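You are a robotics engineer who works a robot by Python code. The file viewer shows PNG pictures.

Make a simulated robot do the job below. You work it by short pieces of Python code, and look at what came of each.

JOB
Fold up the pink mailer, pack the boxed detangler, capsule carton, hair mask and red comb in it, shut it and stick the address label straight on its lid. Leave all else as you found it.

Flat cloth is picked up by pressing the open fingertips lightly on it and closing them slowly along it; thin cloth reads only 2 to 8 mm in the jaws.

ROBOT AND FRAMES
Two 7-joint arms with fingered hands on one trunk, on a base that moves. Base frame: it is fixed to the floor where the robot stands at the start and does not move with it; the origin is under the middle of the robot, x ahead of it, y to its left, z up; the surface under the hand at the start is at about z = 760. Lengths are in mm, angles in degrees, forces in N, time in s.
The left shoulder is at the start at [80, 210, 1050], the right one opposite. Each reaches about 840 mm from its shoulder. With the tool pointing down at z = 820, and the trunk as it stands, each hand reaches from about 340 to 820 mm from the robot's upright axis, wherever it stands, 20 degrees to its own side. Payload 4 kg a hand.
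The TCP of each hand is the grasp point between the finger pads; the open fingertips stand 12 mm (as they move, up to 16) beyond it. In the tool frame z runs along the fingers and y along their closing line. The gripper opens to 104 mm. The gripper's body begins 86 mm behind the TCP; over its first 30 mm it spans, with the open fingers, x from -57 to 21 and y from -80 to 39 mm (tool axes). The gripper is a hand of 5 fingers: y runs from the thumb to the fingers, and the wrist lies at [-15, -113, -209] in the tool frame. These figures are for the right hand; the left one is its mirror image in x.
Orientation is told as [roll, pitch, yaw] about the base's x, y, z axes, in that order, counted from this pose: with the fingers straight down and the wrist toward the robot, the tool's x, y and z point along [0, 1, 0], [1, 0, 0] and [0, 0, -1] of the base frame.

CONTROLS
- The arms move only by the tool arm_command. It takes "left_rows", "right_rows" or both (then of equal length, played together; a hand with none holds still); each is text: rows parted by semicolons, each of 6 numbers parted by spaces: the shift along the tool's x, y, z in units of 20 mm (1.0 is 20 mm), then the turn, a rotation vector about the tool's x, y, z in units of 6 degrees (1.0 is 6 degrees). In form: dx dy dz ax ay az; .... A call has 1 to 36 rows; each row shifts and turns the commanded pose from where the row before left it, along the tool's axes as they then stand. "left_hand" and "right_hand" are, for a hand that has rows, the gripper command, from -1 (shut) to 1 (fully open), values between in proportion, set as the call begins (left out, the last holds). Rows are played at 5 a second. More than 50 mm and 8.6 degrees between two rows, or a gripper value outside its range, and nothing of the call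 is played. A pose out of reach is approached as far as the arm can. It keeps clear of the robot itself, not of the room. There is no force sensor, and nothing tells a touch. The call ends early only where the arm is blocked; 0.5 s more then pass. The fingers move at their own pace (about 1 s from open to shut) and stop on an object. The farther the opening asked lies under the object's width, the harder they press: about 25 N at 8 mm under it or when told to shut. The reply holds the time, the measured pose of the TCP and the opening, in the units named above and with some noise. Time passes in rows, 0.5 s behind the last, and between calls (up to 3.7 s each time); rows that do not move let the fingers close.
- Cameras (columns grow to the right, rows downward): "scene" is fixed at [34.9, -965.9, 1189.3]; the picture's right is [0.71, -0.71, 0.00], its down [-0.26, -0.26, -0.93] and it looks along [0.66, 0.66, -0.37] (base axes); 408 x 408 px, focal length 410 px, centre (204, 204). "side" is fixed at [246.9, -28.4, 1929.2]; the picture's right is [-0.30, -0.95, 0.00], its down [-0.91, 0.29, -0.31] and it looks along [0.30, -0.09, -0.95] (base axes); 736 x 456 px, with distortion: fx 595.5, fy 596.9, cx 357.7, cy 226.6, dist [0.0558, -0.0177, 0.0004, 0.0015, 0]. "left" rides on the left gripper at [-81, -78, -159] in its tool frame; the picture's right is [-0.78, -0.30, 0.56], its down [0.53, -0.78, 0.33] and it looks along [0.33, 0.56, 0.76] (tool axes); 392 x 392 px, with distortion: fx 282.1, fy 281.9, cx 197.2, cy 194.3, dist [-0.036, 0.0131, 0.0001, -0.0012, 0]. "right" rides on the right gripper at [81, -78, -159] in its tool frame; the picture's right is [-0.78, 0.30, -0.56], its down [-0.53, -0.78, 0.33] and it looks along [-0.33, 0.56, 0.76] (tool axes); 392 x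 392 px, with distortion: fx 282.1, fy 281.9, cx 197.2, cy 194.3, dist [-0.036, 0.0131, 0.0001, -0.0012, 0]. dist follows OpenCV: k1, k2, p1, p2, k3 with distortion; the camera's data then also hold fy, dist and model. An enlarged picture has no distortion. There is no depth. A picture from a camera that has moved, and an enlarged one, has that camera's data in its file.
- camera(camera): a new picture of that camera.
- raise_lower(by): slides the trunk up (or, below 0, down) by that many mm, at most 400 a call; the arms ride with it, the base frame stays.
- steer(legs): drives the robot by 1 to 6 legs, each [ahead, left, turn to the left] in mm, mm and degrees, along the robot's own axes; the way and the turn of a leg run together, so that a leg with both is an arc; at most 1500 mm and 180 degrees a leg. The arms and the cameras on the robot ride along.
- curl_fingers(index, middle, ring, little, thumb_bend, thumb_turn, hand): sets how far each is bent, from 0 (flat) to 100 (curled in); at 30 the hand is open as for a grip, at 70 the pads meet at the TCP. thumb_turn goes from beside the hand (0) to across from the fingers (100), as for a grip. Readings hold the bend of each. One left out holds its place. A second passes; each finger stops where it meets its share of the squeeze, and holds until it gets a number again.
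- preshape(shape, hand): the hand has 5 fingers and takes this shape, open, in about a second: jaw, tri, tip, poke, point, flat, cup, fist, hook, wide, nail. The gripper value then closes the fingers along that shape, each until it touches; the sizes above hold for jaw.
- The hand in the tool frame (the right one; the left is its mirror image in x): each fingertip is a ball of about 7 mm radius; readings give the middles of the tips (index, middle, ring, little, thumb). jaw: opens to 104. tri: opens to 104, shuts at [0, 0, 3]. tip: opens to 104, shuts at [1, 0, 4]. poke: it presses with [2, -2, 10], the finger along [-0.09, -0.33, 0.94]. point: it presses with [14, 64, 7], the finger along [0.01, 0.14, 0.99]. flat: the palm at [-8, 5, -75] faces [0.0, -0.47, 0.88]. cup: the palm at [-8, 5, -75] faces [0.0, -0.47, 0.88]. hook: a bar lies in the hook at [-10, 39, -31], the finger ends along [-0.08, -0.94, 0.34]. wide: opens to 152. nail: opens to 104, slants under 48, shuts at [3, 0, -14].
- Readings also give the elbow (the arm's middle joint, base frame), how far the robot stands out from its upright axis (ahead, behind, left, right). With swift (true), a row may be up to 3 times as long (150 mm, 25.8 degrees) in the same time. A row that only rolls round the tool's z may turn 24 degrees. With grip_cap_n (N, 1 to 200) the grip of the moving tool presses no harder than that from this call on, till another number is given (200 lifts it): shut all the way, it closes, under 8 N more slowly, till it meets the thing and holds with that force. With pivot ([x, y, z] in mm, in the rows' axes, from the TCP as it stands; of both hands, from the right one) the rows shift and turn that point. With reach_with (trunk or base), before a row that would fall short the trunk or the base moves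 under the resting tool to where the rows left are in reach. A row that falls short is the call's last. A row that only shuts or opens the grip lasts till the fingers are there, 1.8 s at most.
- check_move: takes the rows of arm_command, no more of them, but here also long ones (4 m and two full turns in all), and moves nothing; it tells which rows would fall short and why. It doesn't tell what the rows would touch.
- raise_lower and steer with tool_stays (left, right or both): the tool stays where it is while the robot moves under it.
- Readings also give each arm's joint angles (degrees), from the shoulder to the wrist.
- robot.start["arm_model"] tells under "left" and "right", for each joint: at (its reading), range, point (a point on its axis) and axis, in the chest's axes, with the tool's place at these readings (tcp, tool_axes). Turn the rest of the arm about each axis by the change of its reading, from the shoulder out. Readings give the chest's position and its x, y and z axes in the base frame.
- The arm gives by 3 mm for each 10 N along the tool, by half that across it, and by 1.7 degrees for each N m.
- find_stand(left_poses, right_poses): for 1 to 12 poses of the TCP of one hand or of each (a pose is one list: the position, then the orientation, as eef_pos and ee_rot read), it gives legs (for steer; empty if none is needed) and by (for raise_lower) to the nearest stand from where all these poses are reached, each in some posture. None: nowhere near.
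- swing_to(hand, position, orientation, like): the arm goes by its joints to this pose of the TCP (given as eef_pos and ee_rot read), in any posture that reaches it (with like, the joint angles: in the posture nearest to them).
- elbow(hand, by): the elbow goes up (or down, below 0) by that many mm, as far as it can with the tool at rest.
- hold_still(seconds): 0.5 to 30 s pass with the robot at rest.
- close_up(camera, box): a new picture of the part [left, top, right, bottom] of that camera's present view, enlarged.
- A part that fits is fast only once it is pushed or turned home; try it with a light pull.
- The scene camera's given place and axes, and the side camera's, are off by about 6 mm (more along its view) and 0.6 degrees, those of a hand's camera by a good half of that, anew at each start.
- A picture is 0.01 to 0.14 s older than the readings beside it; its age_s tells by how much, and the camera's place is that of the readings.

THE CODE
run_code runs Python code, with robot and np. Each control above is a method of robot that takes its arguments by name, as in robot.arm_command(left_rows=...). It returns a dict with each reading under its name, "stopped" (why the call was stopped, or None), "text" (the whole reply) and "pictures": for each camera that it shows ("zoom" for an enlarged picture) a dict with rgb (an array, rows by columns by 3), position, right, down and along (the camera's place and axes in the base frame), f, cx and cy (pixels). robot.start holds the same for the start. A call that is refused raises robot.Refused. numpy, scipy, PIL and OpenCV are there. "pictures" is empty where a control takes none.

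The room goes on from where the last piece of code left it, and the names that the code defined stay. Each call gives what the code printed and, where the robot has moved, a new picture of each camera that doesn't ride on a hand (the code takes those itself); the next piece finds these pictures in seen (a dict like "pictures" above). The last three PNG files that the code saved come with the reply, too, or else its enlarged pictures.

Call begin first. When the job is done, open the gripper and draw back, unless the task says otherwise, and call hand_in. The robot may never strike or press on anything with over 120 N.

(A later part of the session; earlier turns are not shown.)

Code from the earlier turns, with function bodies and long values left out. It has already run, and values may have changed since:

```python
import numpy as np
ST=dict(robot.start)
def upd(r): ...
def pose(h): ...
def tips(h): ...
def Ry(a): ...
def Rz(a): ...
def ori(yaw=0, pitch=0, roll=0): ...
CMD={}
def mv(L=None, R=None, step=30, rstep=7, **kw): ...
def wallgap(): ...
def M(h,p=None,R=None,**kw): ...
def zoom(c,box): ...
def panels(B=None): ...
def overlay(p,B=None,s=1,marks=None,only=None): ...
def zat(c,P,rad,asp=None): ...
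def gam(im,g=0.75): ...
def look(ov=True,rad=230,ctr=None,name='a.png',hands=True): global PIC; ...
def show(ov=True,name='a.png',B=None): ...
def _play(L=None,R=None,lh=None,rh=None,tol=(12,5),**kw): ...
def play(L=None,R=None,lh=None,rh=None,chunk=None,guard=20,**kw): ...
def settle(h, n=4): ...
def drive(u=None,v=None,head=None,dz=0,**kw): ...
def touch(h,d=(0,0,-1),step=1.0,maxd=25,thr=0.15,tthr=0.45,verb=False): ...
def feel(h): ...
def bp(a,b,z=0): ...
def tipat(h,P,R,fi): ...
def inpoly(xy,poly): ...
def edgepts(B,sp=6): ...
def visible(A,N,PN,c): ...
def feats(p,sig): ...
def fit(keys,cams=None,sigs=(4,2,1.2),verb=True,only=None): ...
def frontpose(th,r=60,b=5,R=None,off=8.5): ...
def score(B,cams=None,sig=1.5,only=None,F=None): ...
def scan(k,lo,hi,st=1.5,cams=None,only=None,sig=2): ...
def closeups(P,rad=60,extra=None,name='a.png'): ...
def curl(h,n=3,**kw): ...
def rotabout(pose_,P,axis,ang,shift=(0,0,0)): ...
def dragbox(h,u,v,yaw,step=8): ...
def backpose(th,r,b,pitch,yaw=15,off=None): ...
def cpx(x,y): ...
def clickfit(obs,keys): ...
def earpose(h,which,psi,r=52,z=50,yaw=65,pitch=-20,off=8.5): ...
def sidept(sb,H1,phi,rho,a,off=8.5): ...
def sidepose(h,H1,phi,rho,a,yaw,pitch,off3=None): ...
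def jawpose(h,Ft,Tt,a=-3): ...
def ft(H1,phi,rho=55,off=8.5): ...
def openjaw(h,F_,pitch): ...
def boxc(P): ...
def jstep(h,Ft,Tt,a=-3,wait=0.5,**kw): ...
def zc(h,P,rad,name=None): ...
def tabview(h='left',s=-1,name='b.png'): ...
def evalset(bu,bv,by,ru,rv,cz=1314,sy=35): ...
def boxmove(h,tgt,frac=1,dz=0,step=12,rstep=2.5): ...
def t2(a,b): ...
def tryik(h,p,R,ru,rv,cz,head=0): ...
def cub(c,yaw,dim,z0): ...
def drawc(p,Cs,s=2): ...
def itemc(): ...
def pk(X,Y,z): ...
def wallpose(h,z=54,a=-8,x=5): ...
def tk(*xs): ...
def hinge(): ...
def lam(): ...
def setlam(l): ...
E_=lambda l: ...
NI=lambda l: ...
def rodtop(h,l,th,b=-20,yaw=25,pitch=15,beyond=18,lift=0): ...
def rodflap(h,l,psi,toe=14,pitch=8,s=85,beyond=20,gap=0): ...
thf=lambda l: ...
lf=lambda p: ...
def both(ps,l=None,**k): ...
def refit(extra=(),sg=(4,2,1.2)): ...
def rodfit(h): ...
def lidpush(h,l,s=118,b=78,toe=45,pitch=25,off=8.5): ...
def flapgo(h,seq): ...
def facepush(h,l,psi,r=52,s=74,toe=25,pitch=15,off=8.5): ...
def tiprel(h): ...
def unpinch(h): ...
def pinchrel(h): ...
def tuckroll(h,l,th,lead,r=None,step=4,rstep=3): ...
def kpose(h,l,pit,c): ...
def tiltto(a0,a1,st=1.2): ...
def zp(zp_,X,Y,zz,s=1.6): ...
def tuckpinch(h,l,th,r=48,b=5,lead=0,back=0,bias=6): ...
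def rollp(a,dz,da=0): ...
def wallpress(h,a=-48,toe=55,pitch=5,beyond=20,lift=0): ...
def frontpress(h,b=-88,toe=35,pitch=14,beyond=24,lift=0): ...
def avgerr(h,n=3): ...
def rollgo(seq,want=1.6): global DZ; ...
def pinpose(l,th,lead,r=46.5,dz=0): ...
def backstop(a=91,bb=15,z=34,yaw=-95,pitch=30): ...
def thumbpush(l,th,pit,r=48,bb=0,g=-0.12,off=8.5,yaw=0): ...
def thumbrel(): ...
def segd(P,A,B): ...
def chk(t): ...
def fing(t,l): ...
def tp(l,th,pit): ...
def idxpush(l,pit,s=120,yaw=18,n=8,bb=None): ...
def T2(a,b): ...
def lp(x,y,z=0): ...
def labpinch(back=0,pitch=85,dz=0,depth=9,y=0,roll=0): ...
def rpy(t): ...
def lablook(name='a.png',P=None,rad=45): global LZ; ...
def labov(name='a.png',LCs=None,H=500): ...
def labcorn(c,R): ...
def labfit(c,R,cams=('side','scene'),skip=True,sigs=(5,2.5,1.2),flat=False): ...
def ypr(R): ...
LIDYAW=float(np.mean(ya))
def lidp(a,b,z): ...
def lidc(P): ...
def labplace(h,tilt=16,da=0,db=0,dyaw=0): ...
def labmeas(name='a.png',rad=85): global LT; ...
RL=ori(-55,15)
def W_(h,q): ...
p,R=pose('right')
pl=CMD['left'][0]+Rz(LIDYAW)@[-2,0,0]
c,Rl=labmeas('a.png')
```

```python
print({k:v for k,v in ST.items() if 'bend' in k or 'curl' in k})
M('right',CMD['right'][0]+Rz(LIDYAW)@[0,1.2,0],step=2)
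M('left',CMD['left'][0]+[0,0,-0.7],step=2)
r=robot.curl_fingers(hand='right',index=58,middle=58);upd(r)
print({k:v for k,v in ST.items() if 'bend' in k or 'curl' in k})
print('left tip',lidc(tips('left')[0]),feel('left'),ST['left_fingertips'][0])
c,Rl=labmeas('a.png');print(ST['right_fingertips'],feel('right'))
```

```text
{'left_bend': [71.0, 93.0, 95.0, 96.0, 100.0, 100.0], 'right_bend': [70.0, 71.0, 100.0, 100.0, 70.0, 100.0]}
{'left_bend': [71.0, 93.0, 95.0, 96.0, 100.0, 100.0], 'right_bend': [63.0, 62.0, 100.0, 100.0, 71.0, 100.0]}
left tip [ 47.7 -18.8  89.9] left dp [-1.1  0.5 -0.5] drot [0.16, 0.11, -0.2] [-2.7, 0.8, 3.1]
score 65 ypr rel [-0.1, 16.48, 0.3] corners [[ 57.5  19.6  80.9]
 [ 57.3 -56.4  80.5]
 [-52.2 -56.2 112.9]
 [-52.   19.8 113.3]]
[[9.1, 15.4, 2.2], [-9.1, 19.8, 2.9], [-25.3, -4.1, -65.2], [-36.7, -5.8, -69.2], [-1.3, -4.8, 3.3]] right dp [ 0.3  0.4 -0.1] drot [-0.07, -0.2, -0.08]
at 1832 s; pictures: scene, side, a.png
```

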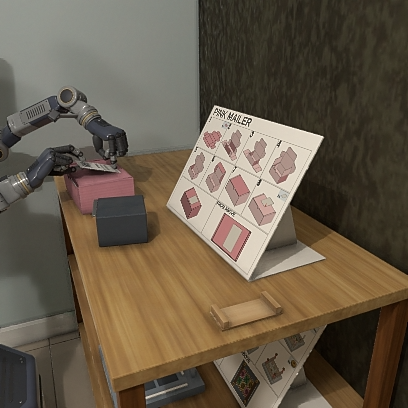

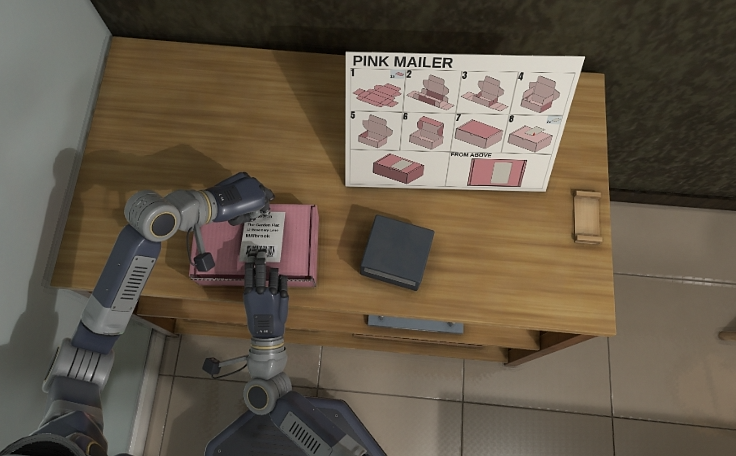

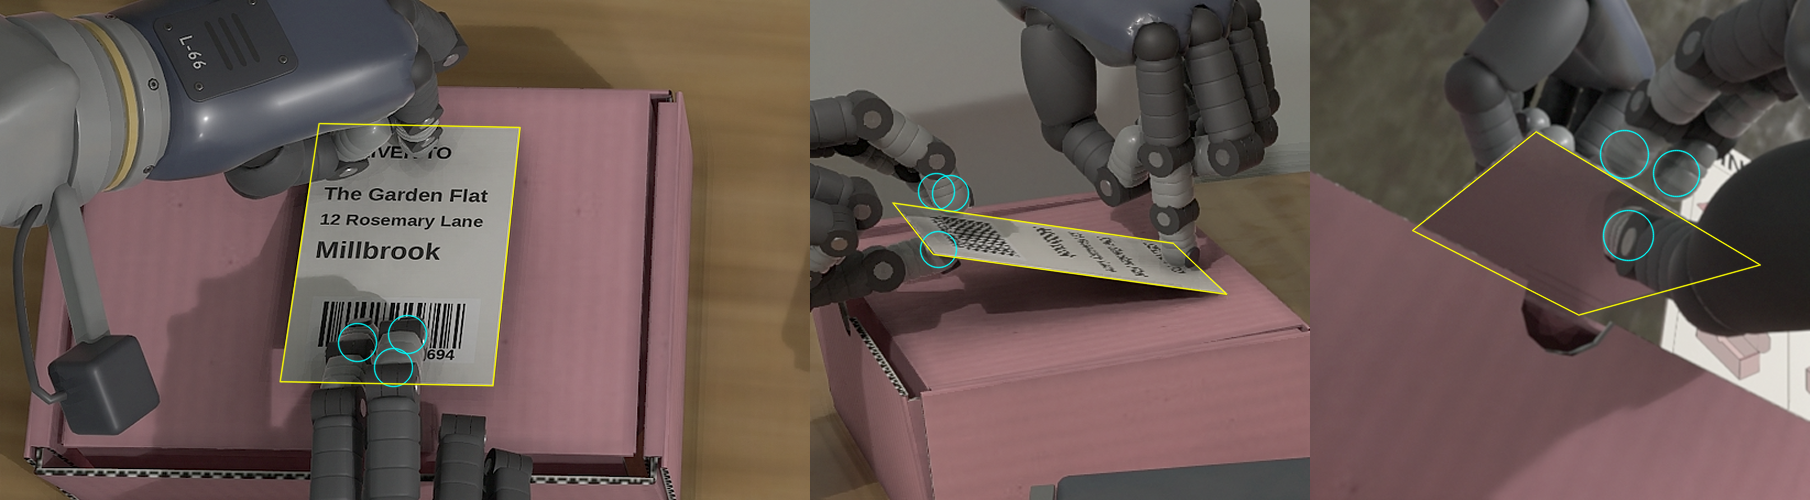

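```python
c0,R0l=c,Rl
def labm(name='a.png',rad=85,sigs=(3,1.2),c_=None,R_=None):
    global c0,R0l
    c_=c0 if c_ is None else c_;R_=R0l if R_ is None else R_
    lablook(P=c_,rad=rad);c0,R0l,sc=labfit(c_,R_,sigs=sigs);labov(name,LCs=labcorn(c0,R0l))
    print('score %.0f'%sc,'ypr rel',ypr(Rz(-LIDYAW)@R0l),'corners',np.array([lidc(x) for x in labcorn(c0,R0l)]))
M('right',CMD['right'][0]+Rz(LIDYAW)@[-5,0,-1],step=1)
labm();print('thumb',lidc(tips('right')[4]),feel('right'),feel('left'))
```

```text
score 68 ypr rel [-0.09, 15.27, 0.33] corners [[ 57.4  19.7  80.8]
 [ 57.1 -56.3  80.4]
 [-53.  -56.2 110.5]
 [-52.8  19.8 110.9]]
thumb [-50.1 -19.1 100.9] right dp [-0.1 -0.1 -0.5] drot [-0.07, -0.2, -0.08] left dp [-0.  -1.6  0.1] drot [0.16, 0.11, -0.2]
at 1834 s; pictures: scene, side, a.png
```

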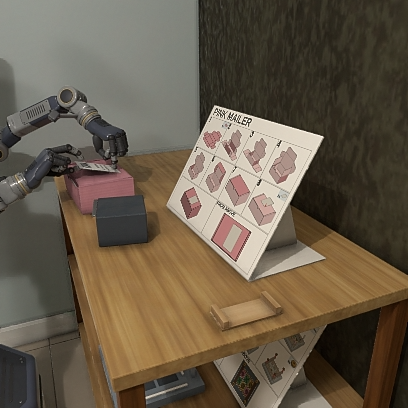

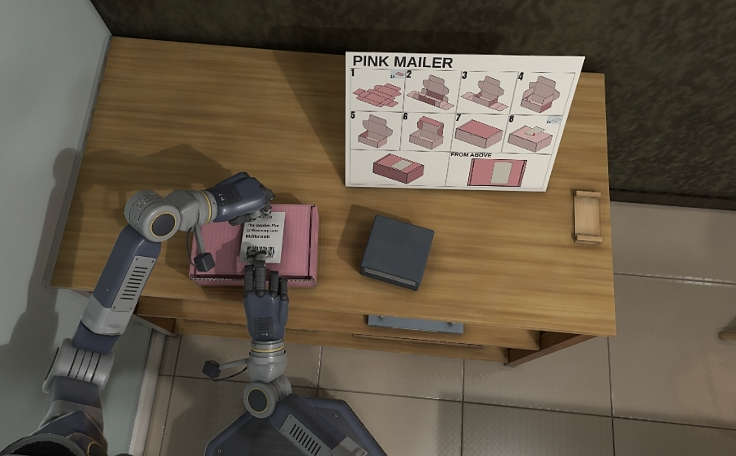

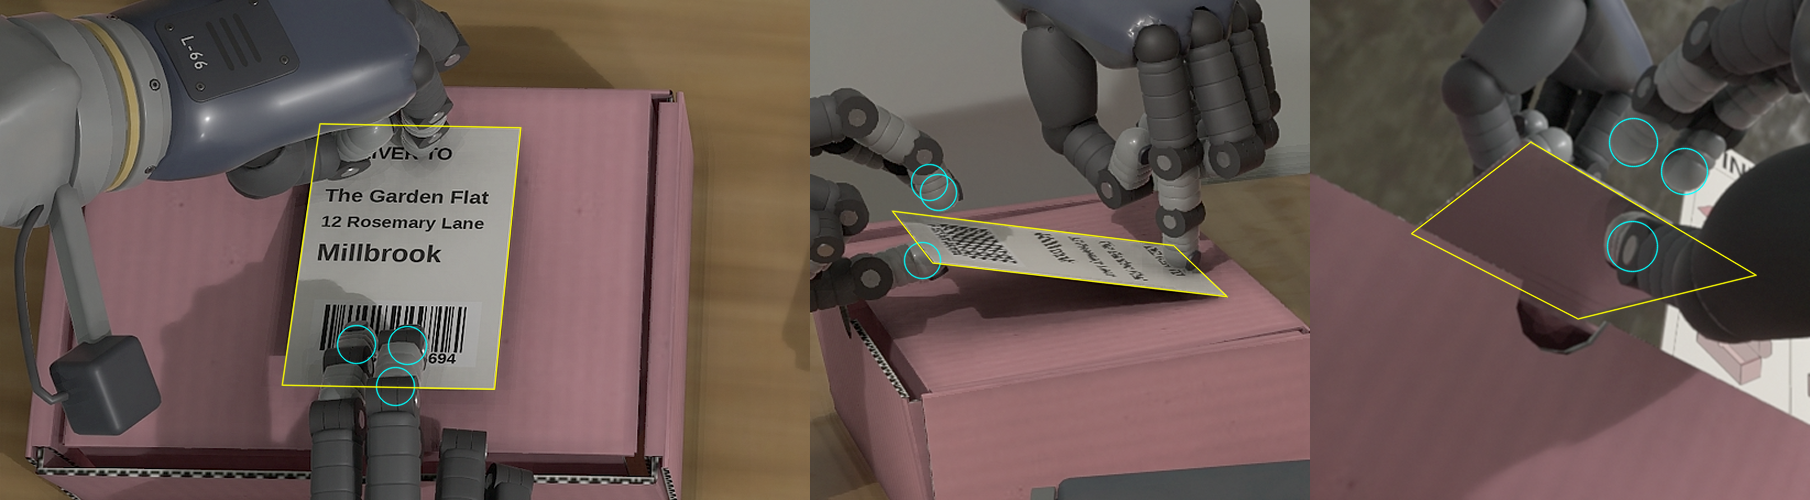

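```python
M('right',CMD['right'][0]+Rz(LIDYAW)@[-5,0,-3],step=1)
labm();print('thumb',lidc(tips('right')[4]),feel('right'),feel('left'))
```

```text
score 69 ypr rel [0.12, 13.39, 0.32] corners [[ 55.4  21.   80.7]
 [ 55.5 -55.   80.3]
 [-55.6 -55.3 106.8]
 [-55.7  20.7 107.2]]
thumb [-55.3 -20.4  98.3] right dp [-0.3 -1.4 -0.1] drot [-0.07, -0.1, -0.08] left dp [ 0.4  0.5 -0.7] drot [0.33, 0.23, -0.1]
at 1836 s; pictures: scene, side, a.png
```

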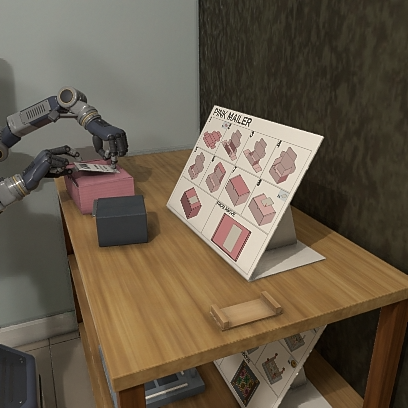

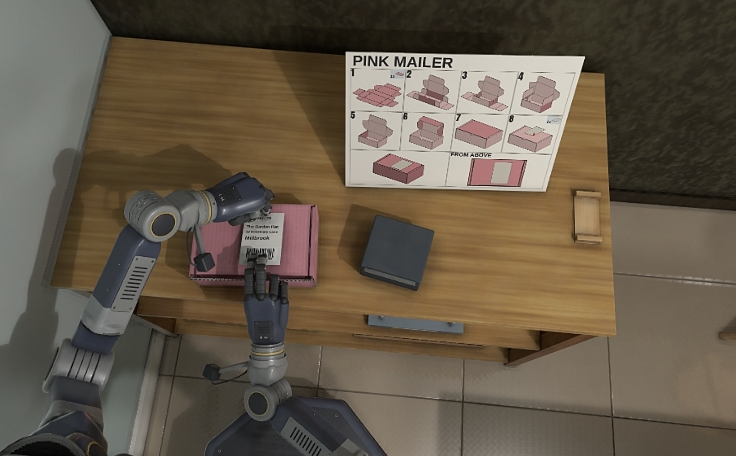

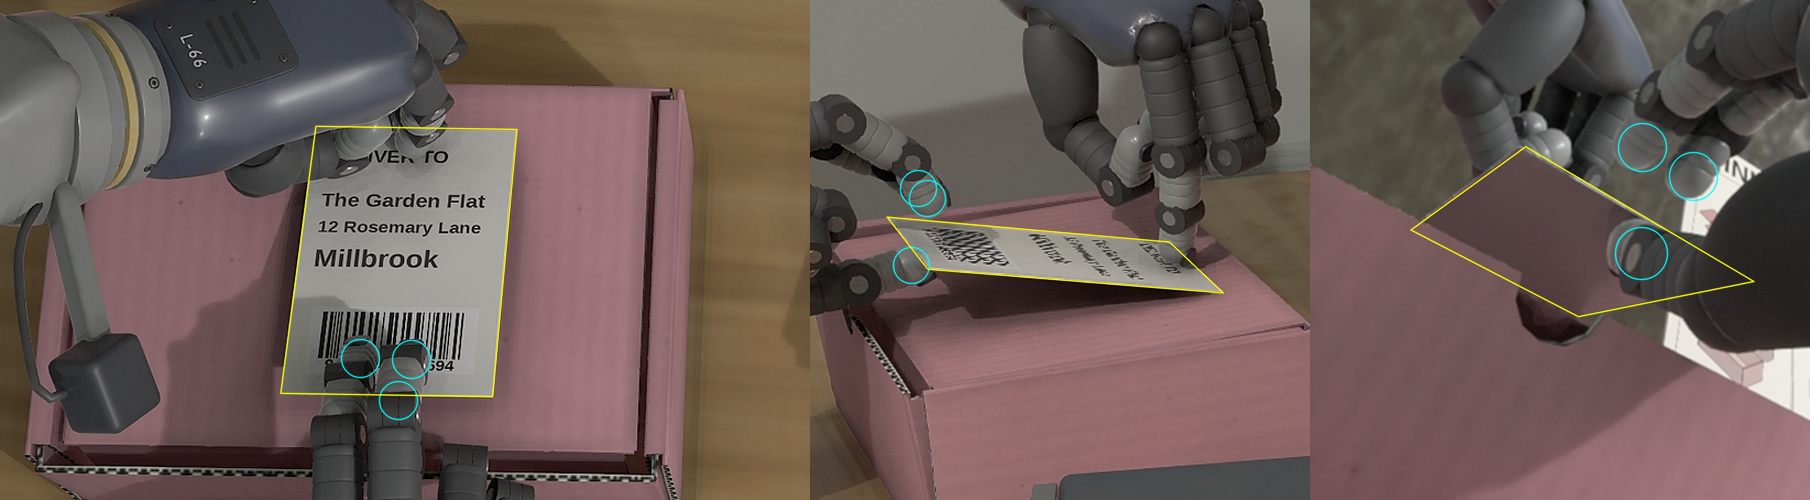

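```python
M('left',CMD['left'][0]+[0,0,-1.3],step=2);print(lidc(tips('left')[0]),ST['left_fingertips'][0],feel('left'))
M('right',CMD['right'][0]+Rz(LIDYAW)@[-5,0,-1],step=1)
labm();print('thumb',lidc(tips('right')[4]),feel('right'),feel('left'))
```

```text
[ 44.6 -13.5  90.1] [-4.0, -6.2, 0.7] left dp [0.6 0.2 0.5] drot [0.16, 0.11, -0.2]
score 74 ypr rel [-0.58, 12.61, 0.34] corners [[ 51.9  23.4  80.6]
 [ 51.  -52.6  80.2]
 [-60.4 -51.5 105.1]
 [-59.5  24.5 105.6]]
thumb [-60.7 -17.6  96.7] right dp [-0.9  1.3 -0.6] drot [-0.05, -0.0, 0.12] left dp [0.1 0.3 0.2] drot [0.19, 0.25, -0.23]
at 1838 s; pictures: scene, side, a.png
```

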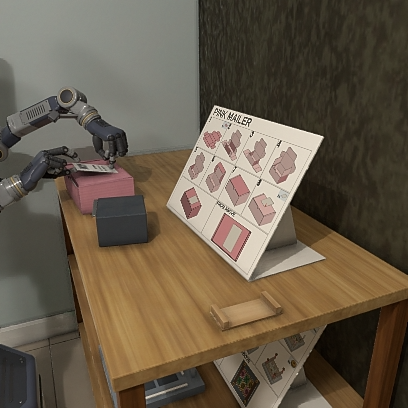

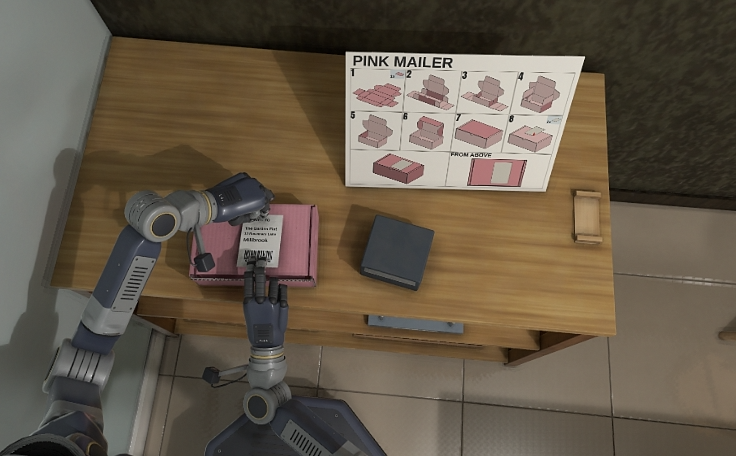

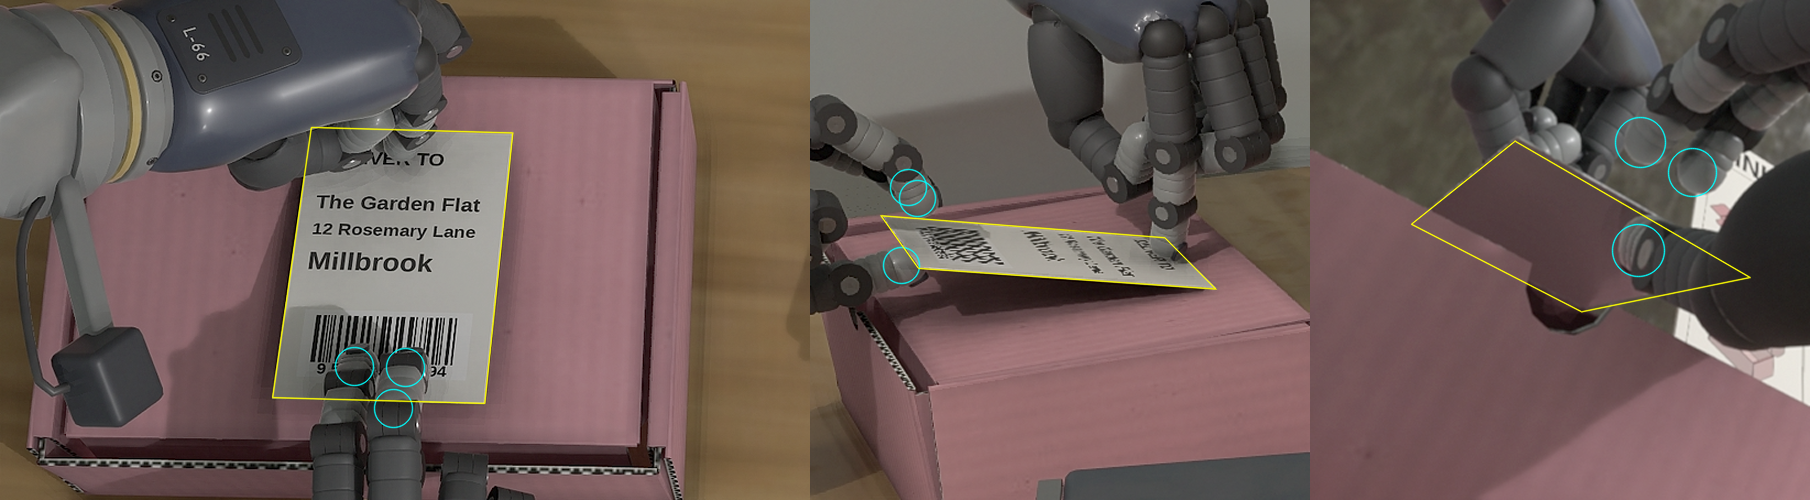

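```python
print(ST['left_fingertips'][0],ST['left_bend'])
d=Rz(LIDYAW)@[7,-5.5,0]
mv(L=(CMD['left'][0]+d,None),R=(CMD['right'][0]+d+Rz(LIDYAW)@[0,-1,0],None),step=1.2)
labm(c_=c0+d);print('thumb',lidc(tips('right')[4]),'left',lidc(tips('left')[0]),ST['left_fingertips'][0],feel('right'),feel('left'))
```

```text
[-3.9, -6.5, 0.0] [74.0, 93.0, 95.0, 96.0, 100.0, 100.0]
score 54 ypr rel [0.22, 13.64, 0.21] corners [[ 64.1  23.9  77.4]
 [ 64.3 -52.1  77.1]
 [-46.7 -52.5 104. ]
 [-46.9  23.5 104.3]]
thumb [-53.1 -25.4  98.6] left [ 54.9 -24.4  87.8] [-2.9, 0.3, 2.9] right dp [-0.9  0.4  0.3] drot [-0.08, -0.0, 0.02] left dp [-0.4  0.1 -1.4] drot [0.19, 0.25, -0.23]
at 1841 s; pictures: scene, side, a.png
```

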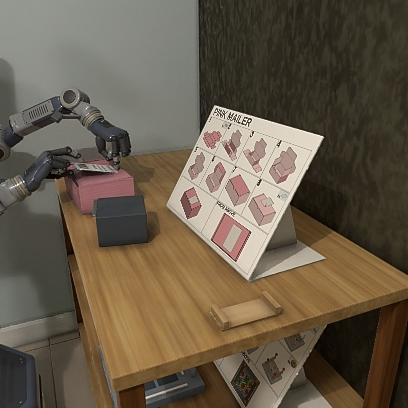

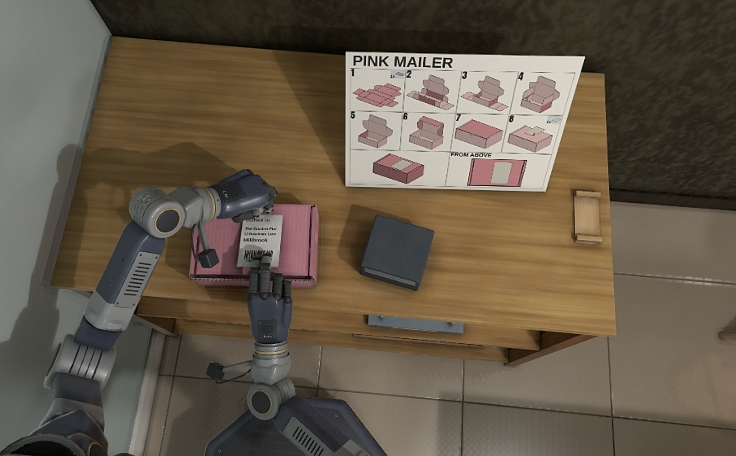

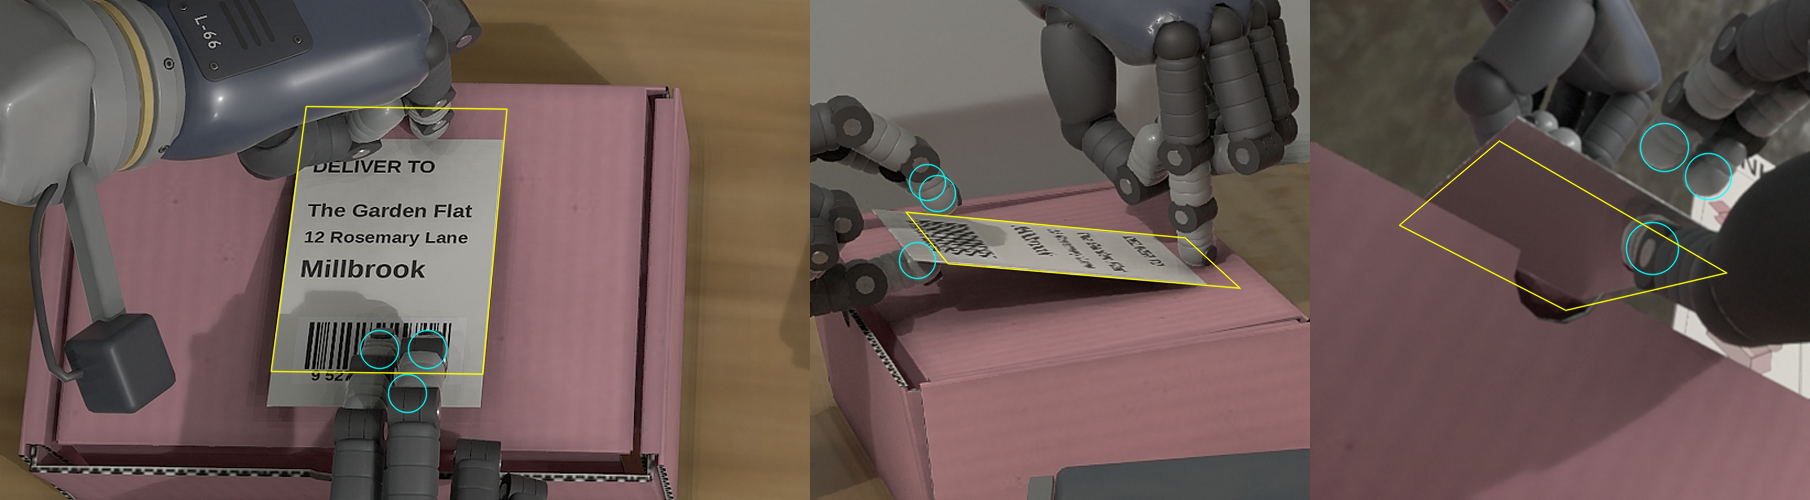

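```python
Rg=Rz(LIDYAW)@Ry(14);cg=lidp(51.5,-14,80.5)-Rg@[57.1,0,0]
labm(c_=cg,R_=Rg)
```

```text
score 76 ypr rel [0.38, 13.68, 0.22] corners [[ 50.5  24.   80.6]
 [ 50.9 -52.   80.3]
 [-60.  -52.7 107.3]
 [-60.5  23.3 107.6]]
at 1841 s; pictures: a.png
```

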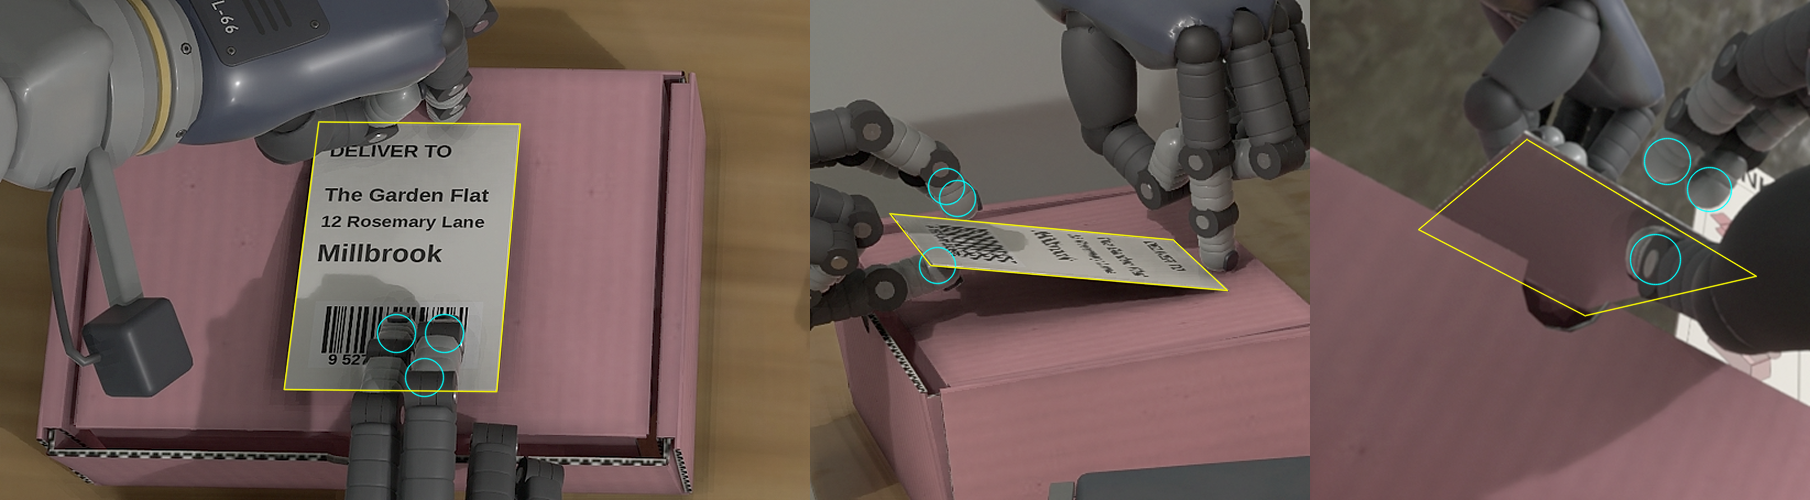

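```python
M('left',CMD['left'][0]+[0,0,14],step=5)
M('right',CMD['right'][0]+Rz(LIDYAW)@[1.5,0,3.5],step=1.5)
labm()
M('right',None,rh=-1,grip_cap_n=12);M('right',None)
print(ST['right_fingertips'])
labm()
```

```text
score 80 ypr rel [0.72, 15.57, 0.26] corners [[ 50.4  24.3  80.7]
 [ 51.2 -51.7  80.4]
 [-58.8 -53.1 111. ]
 [-59.6  22.9 111.3]]
[[8.7, 5.1, 4.9], [-9.0, 6.9, 3.8], [-25.2, -6.9, -54.3], [-36.1, -7.7, -62.2], [0.6, -7.0, 2.7]]
score 78 ypr rel [-2.38, 11.92, -3.87] corners [[ 53.4  19.2  80.7]
 [ 51.4 -56.6  85.7]
 [-60.3 -51.9 109.3]
 [-58.2  23.9 104.3]]
at 1845 s; pictures: scene, side, a.png
```

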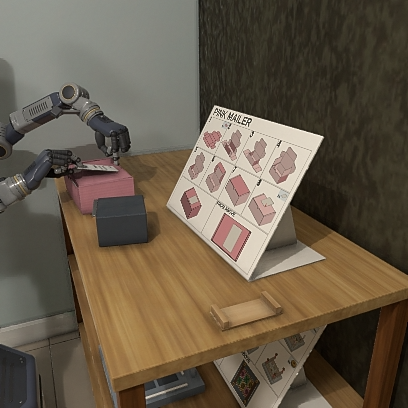

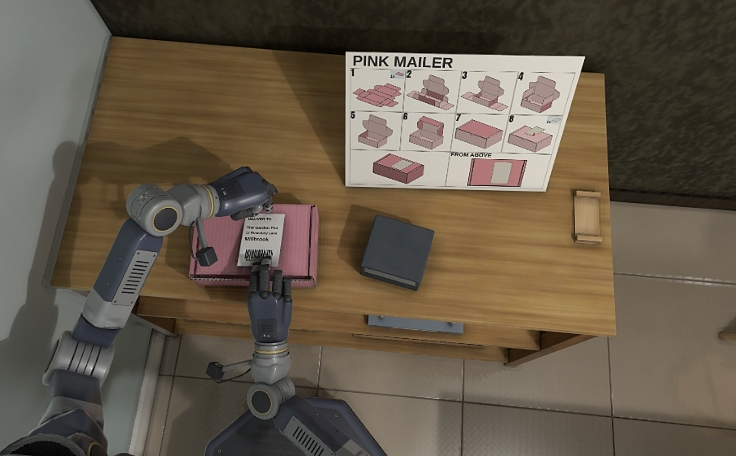

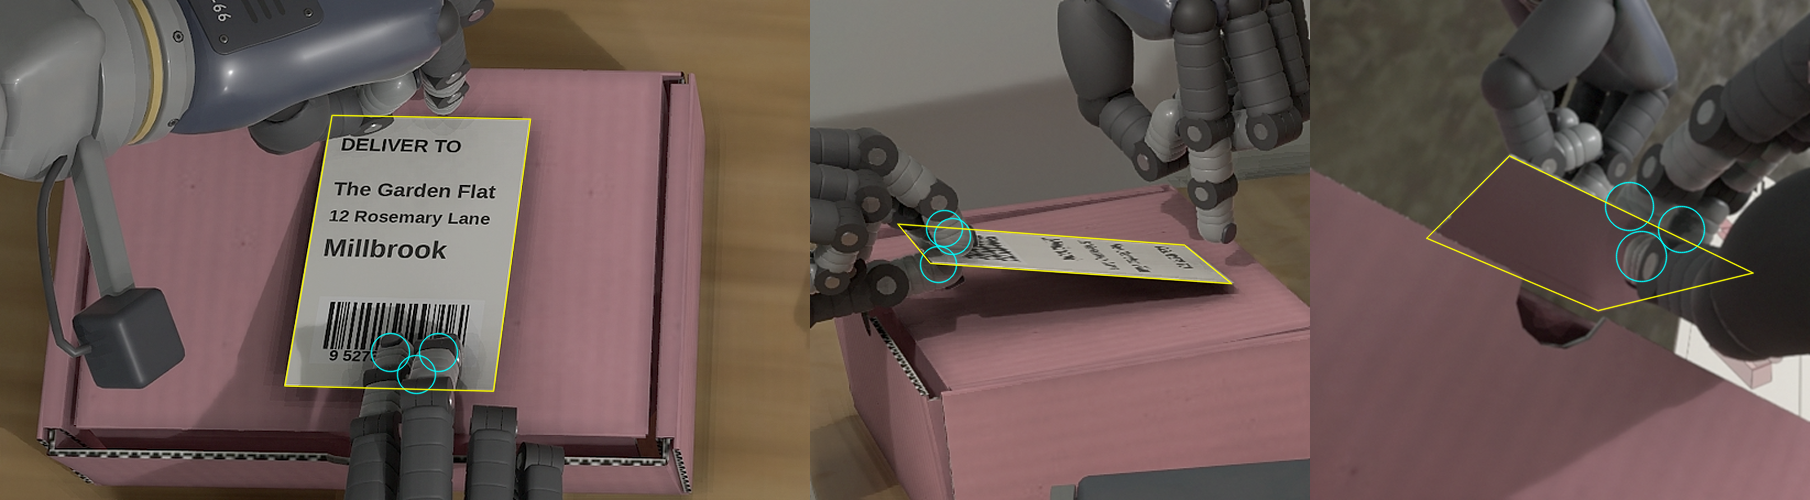

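```python
M('left',CMD['left'][0]+[0,0,10],step=5)
M('right',CMD['right'][0]+[0,0,8],step=2);r=robot.hold_still(seconds=2);upd(r)
print(ST['right_fingertips'])
labm(c_=c0+[0,0,8],sigs=(5,2.5,1.2))
p,R=pose('right');LT=(R.T@(c0-p),R.T@R0l);print(LT[0],ypr(Rz(-LIDYAW)@R0l))
```

```text
[[9.5, 5.6, 4.1], [-9.0, 6.8, 3.5], [-25.4, -4.9, -65.3], [-37.6, -4.9, -70.9], [0.4, -5.0, 1.9]]
score 78 ypr rel [-1.74, 16.45, -5.78] corners [[ 49.9  19.9  80.8]
 [ 49.7 -55.7  88.2]
 [-59.7 -52.4 120.5]
 [-59.6  23.3 113.2]]
[ 6.9 -2.7 51.5] [-1.74, 16.45, -5.78]
at 1849 s; pictures: scene, side, a.png
```

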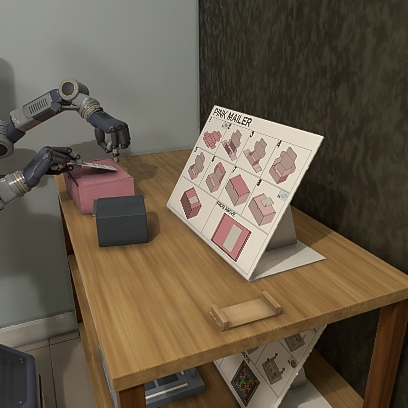

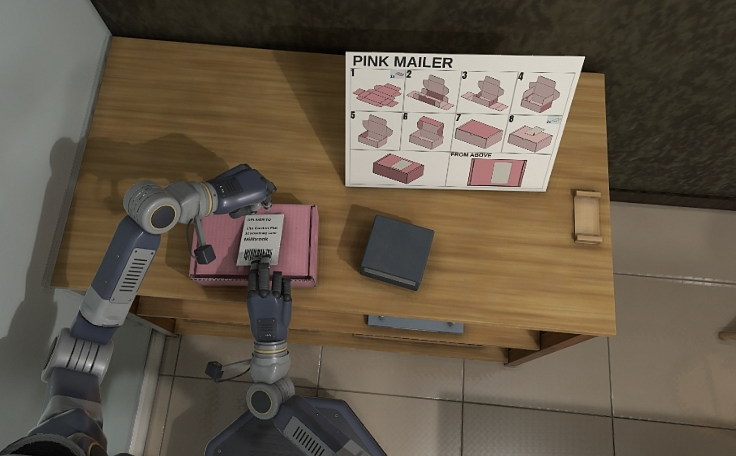

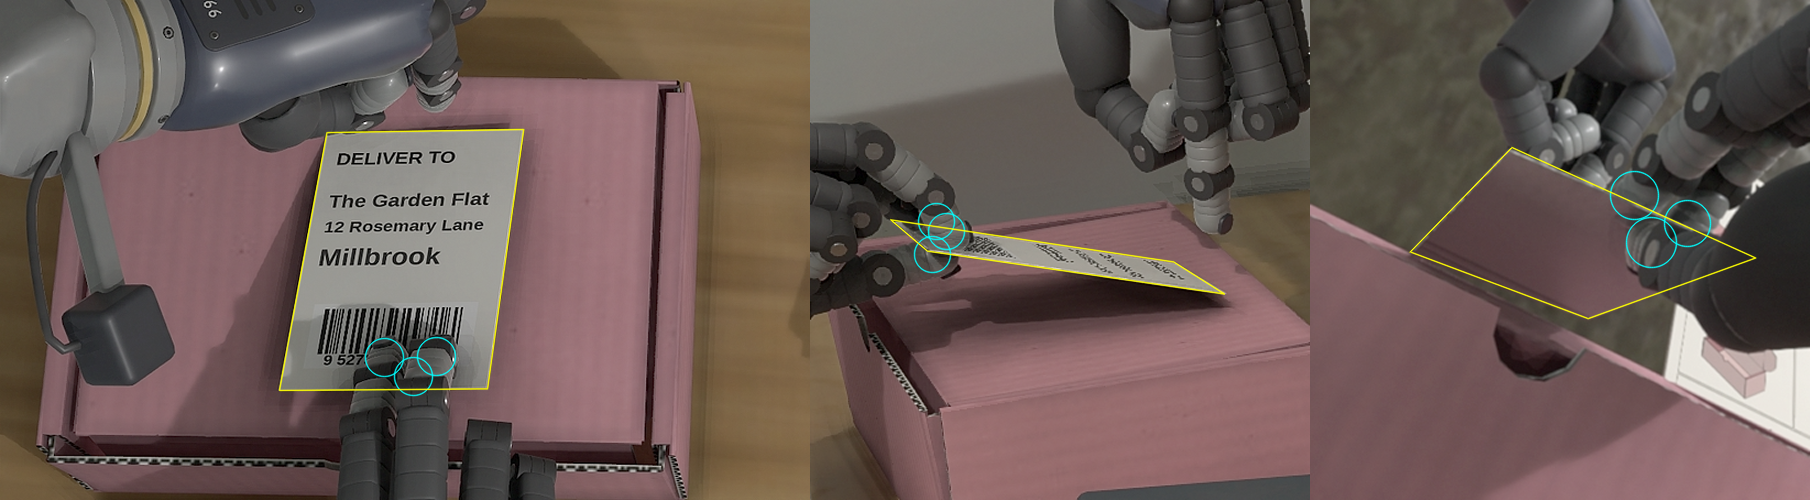

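```python
M('right',CMD['right'][0]+[0,0,7],step=2)
print(ST['right_fingertips'])
labm(c_=c0+[0,0,6],sigs=(5,2.5,1.2))
p,R=pose('right');LT=(R.T@(c0-p),R.T@R0l);print(LT[0],ypr(Rz(-LIDYAW)@R0l))
```

```text
[[10.0, 4.2, 4.0], [-8.4, 6.9, 4.3], [-25.4, -4.9, -65.3], [-37.6, -4.9, -70.9], [0.4, -5.0, 1.9]]
score 68 ypr rel [-1.91, 18.83, -7.01] corners [[ 48.3  19.6  82.3]
 [ 48.8 -55.9  91.1]
 [-59.2 -52.3 127.9]
 [-59.7  23.2 119.1]]
[ 7.  -3.9 51. ] [-1.91, 18.83, -7.01]
at 1850 s; pictures: scene, side, a.png
```

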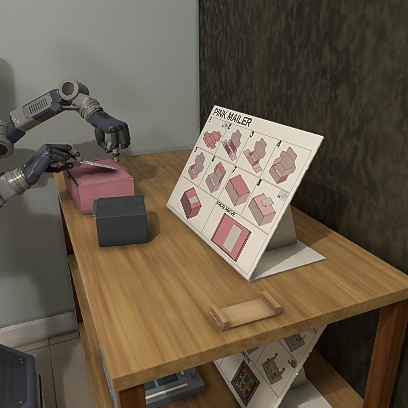

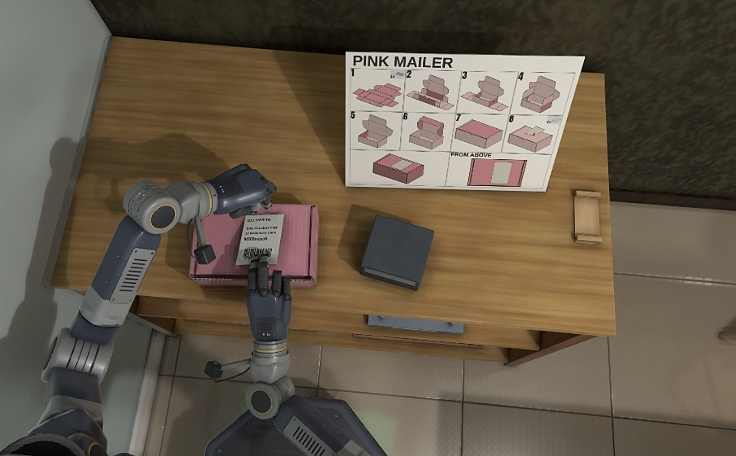

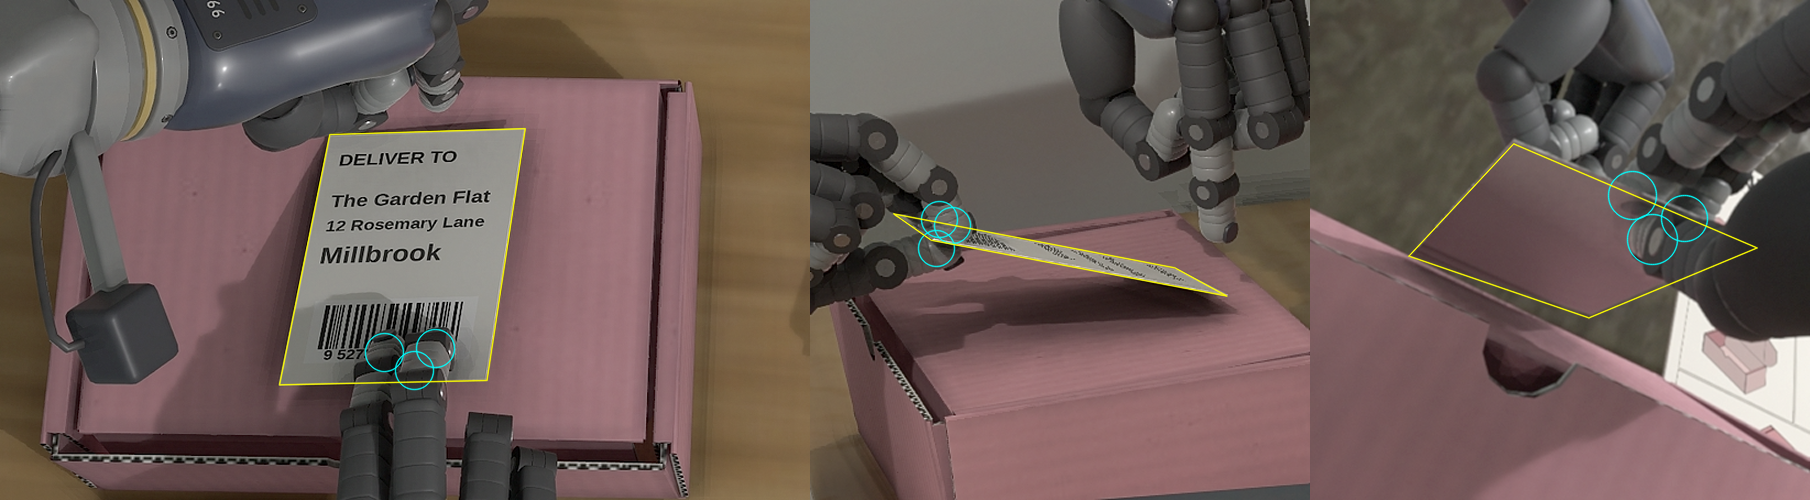

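```python
M('right',*labplace(6,tilt=18,da=1),step=2,rstep=1.5)
p,R=pose('right');labm(c_=p+R@LT[0],R_=R@LT[1],sigs=(5,2.5,1.2));print(ST['right_fingertips'],feel('right'))
LT=(R.T@(c0-p),R.T@R0l)
```

```text
score 79 ypr rel [-0.12, 17.98, -0.3] corners [[ 57.5  18.2  85.2]
 [ 57.5 -57.8  85.6]
 [-51.1 -57.5 120.8]
 [-51.1  18.5 120.4]]
[[10.0, 4.2, 4.0], [-8.4, 6.9, 4.3], [-25.4, -4.9, -65.3], [-37.6, -4.9, -70.9], [0.4, -5.0, 1.9]] right dp [-0.9  0.8 -0.2] drot [-0.09, -0.1, -0.14]
at 1852 s; pictures: scene, side, a.png
```

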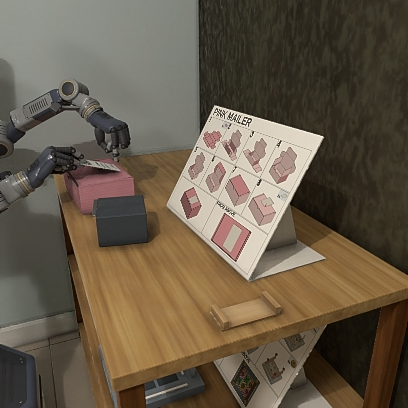

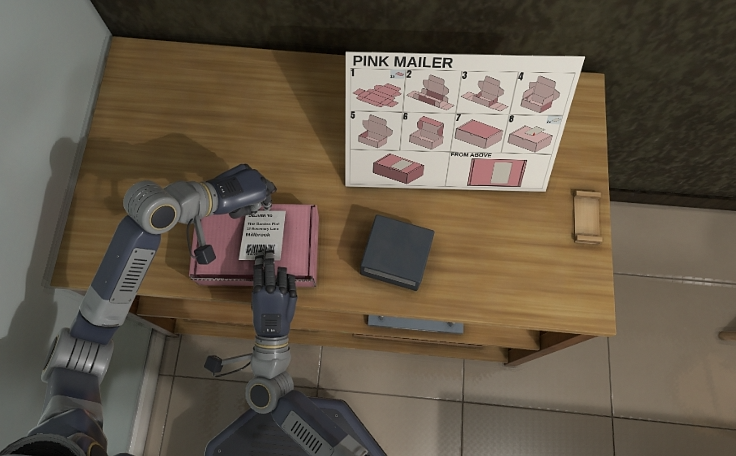

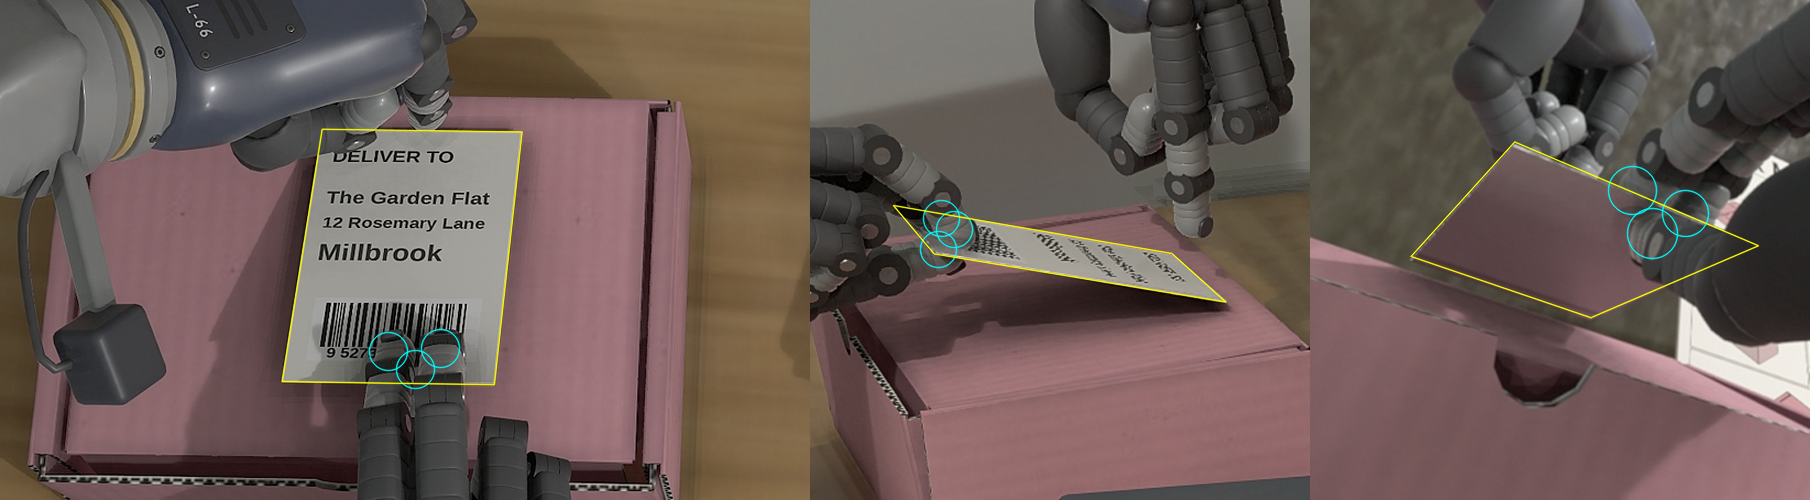

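```python
RL=ori(-55,23)
p,_=tipat('left',lidp(50,-21,104),RL,0);M('left',p,RL,step=5,rstep=3,grip_cap_n=200)
M('right',*labplace(1.0,tilt=17,da=2.8),step=1.5,rstep=1)
r=robot.curl_fingers(hand='right',index=56,middle=56);upd(r)
labm(c_=c0+[1.5,0,-5],sigs=(4,2.5,1.2));print('thumb',lidc(tips('right')[4]),'left',lidc(tips('left')[0]),ST['left_fingertips'][0],feel('right'),feel('left'),wallgap())
```

```text
score 73 ypr rel [-3.36, 19.16, 0.24] corners [[ 63.4  13.   81.1]
 [ 58.8 -62.9  80.8]
 [-48.8 -56.6 118.3]
 [-44.3  19.3 118.6]]
thumb [-41.3 -28.1 107.5] left [ 49.2 -20.2 102.8] [-3.0, 0.4, 3.2] right dp [-0.8  0.1  0.7] drot [-0.05, 0.04, -0.02] left dp [-0.8  0.7 -1.2] drot [0.33, 0.23, -0.1] 110.67428627106324
at 1855 s; pictures: scene, side, a.png
```

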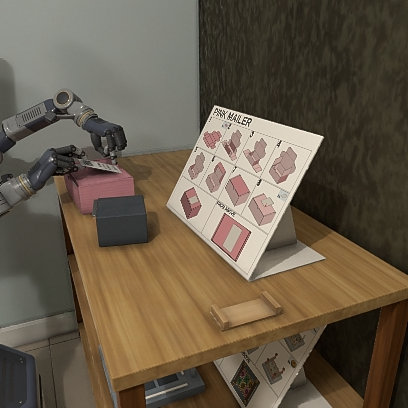

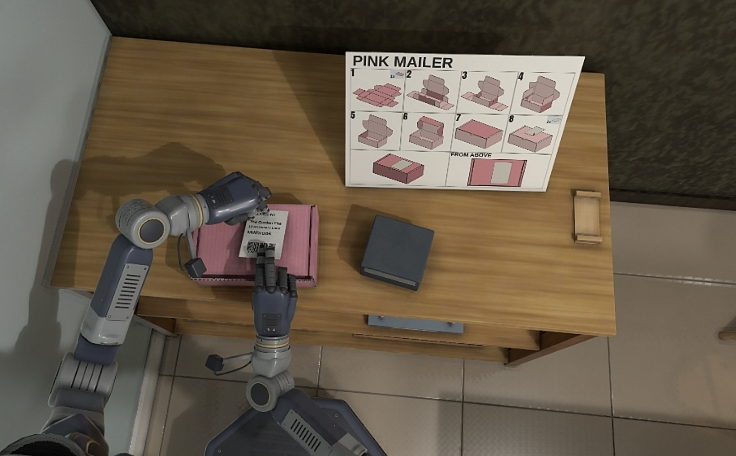

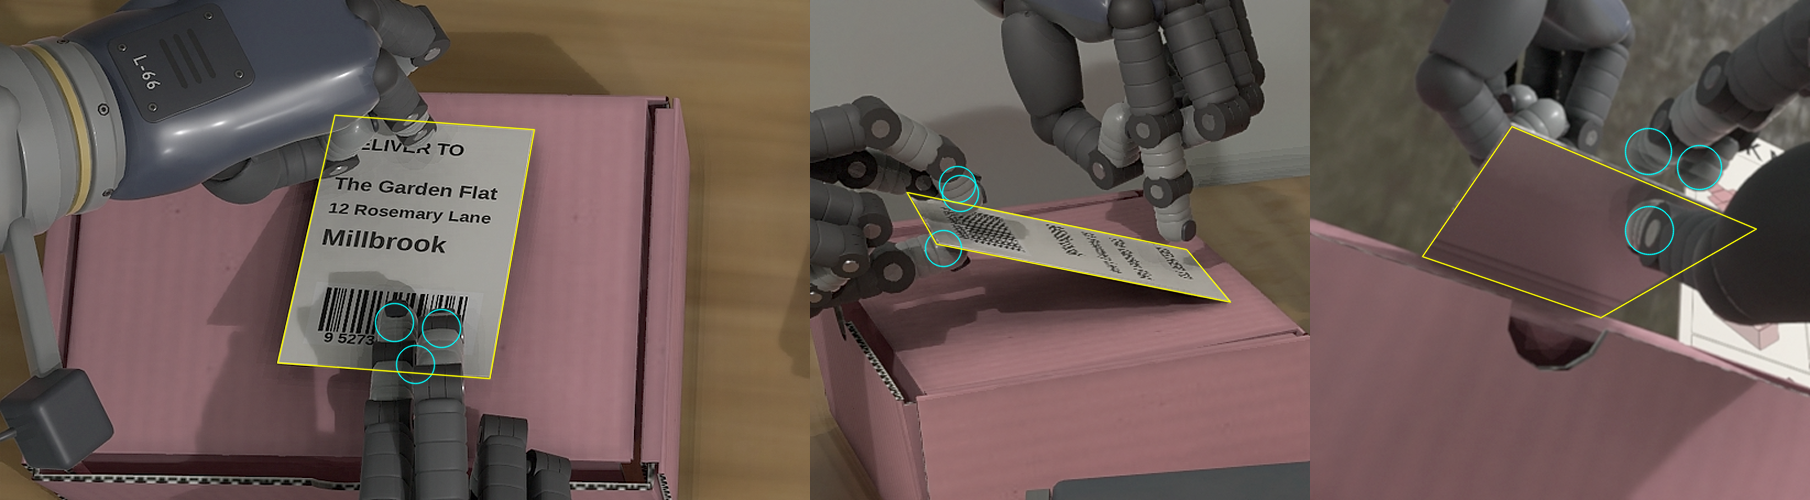

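```python
M('right',CMD['right'][0]+Rz(LIDYAW)@[-0.5,-1.5,-7],step=1.2)
labm(c_=c0+[0,0,-3.5],R_=Rz(LIDYAW-3)@Ry(15.3),sigs=(4,2.5,1.2));print('thumb',lidc(tips('right')[4]),feel('right'))
p,_=tipat('left',lidp(52,-25,96),RL,0);M('left',p,RL,step=4)
touch('left',step=0.7,maxd=7,verb=True)
labm();print('thumb',lidc(tips('right')[4]),'left',lidc(tips('left')[0]),ST['left_fingertips'][0],feel('right'),feel('left'),wallgap())
```

```text
score 73 ypr rel [-2.14, 15.59, 0.4] corners [[ 63.5  13.2  81.2]
 [ 60.5 -62.7  80.7]
 [-49.4 -58.6 111.3]
 [-46.4  17.3 111.9]]
thumb [-41.  -29.   99.6] right dp [-0.1  0.8 -0.2] drot [-0.05, 0.04, -0.02]
0.7 ang 0.19 dt 0.0 [-0.7 -0.9 -2.8]
touch after 0.7 cmd [607.4 277.4 858.4] ang 0.19 dt 0.0
score 68 ypr rel [-2.08, 15.57, 0.42] corners [[ 63.4  13.3  81.2]
 [ 60.5 -62.6  80.7]
 [-49.4 -58.7 111.3]
 [-46.5  17.3 111.9]]
thumb [-41.  -29.   99.7] left [ 51.2 -25.8  92.5] [-3.0, 0.4, 3.2] right dp [-0.1  0.8 -0.1] drot [-0.05, 0.04, -0.02] left dp [-0.7 -0.9 -2.8] drot [0.19, 0.25, -0.24] 113.79339359416304
at 1859 s; pictures: scene, side, a.png
```

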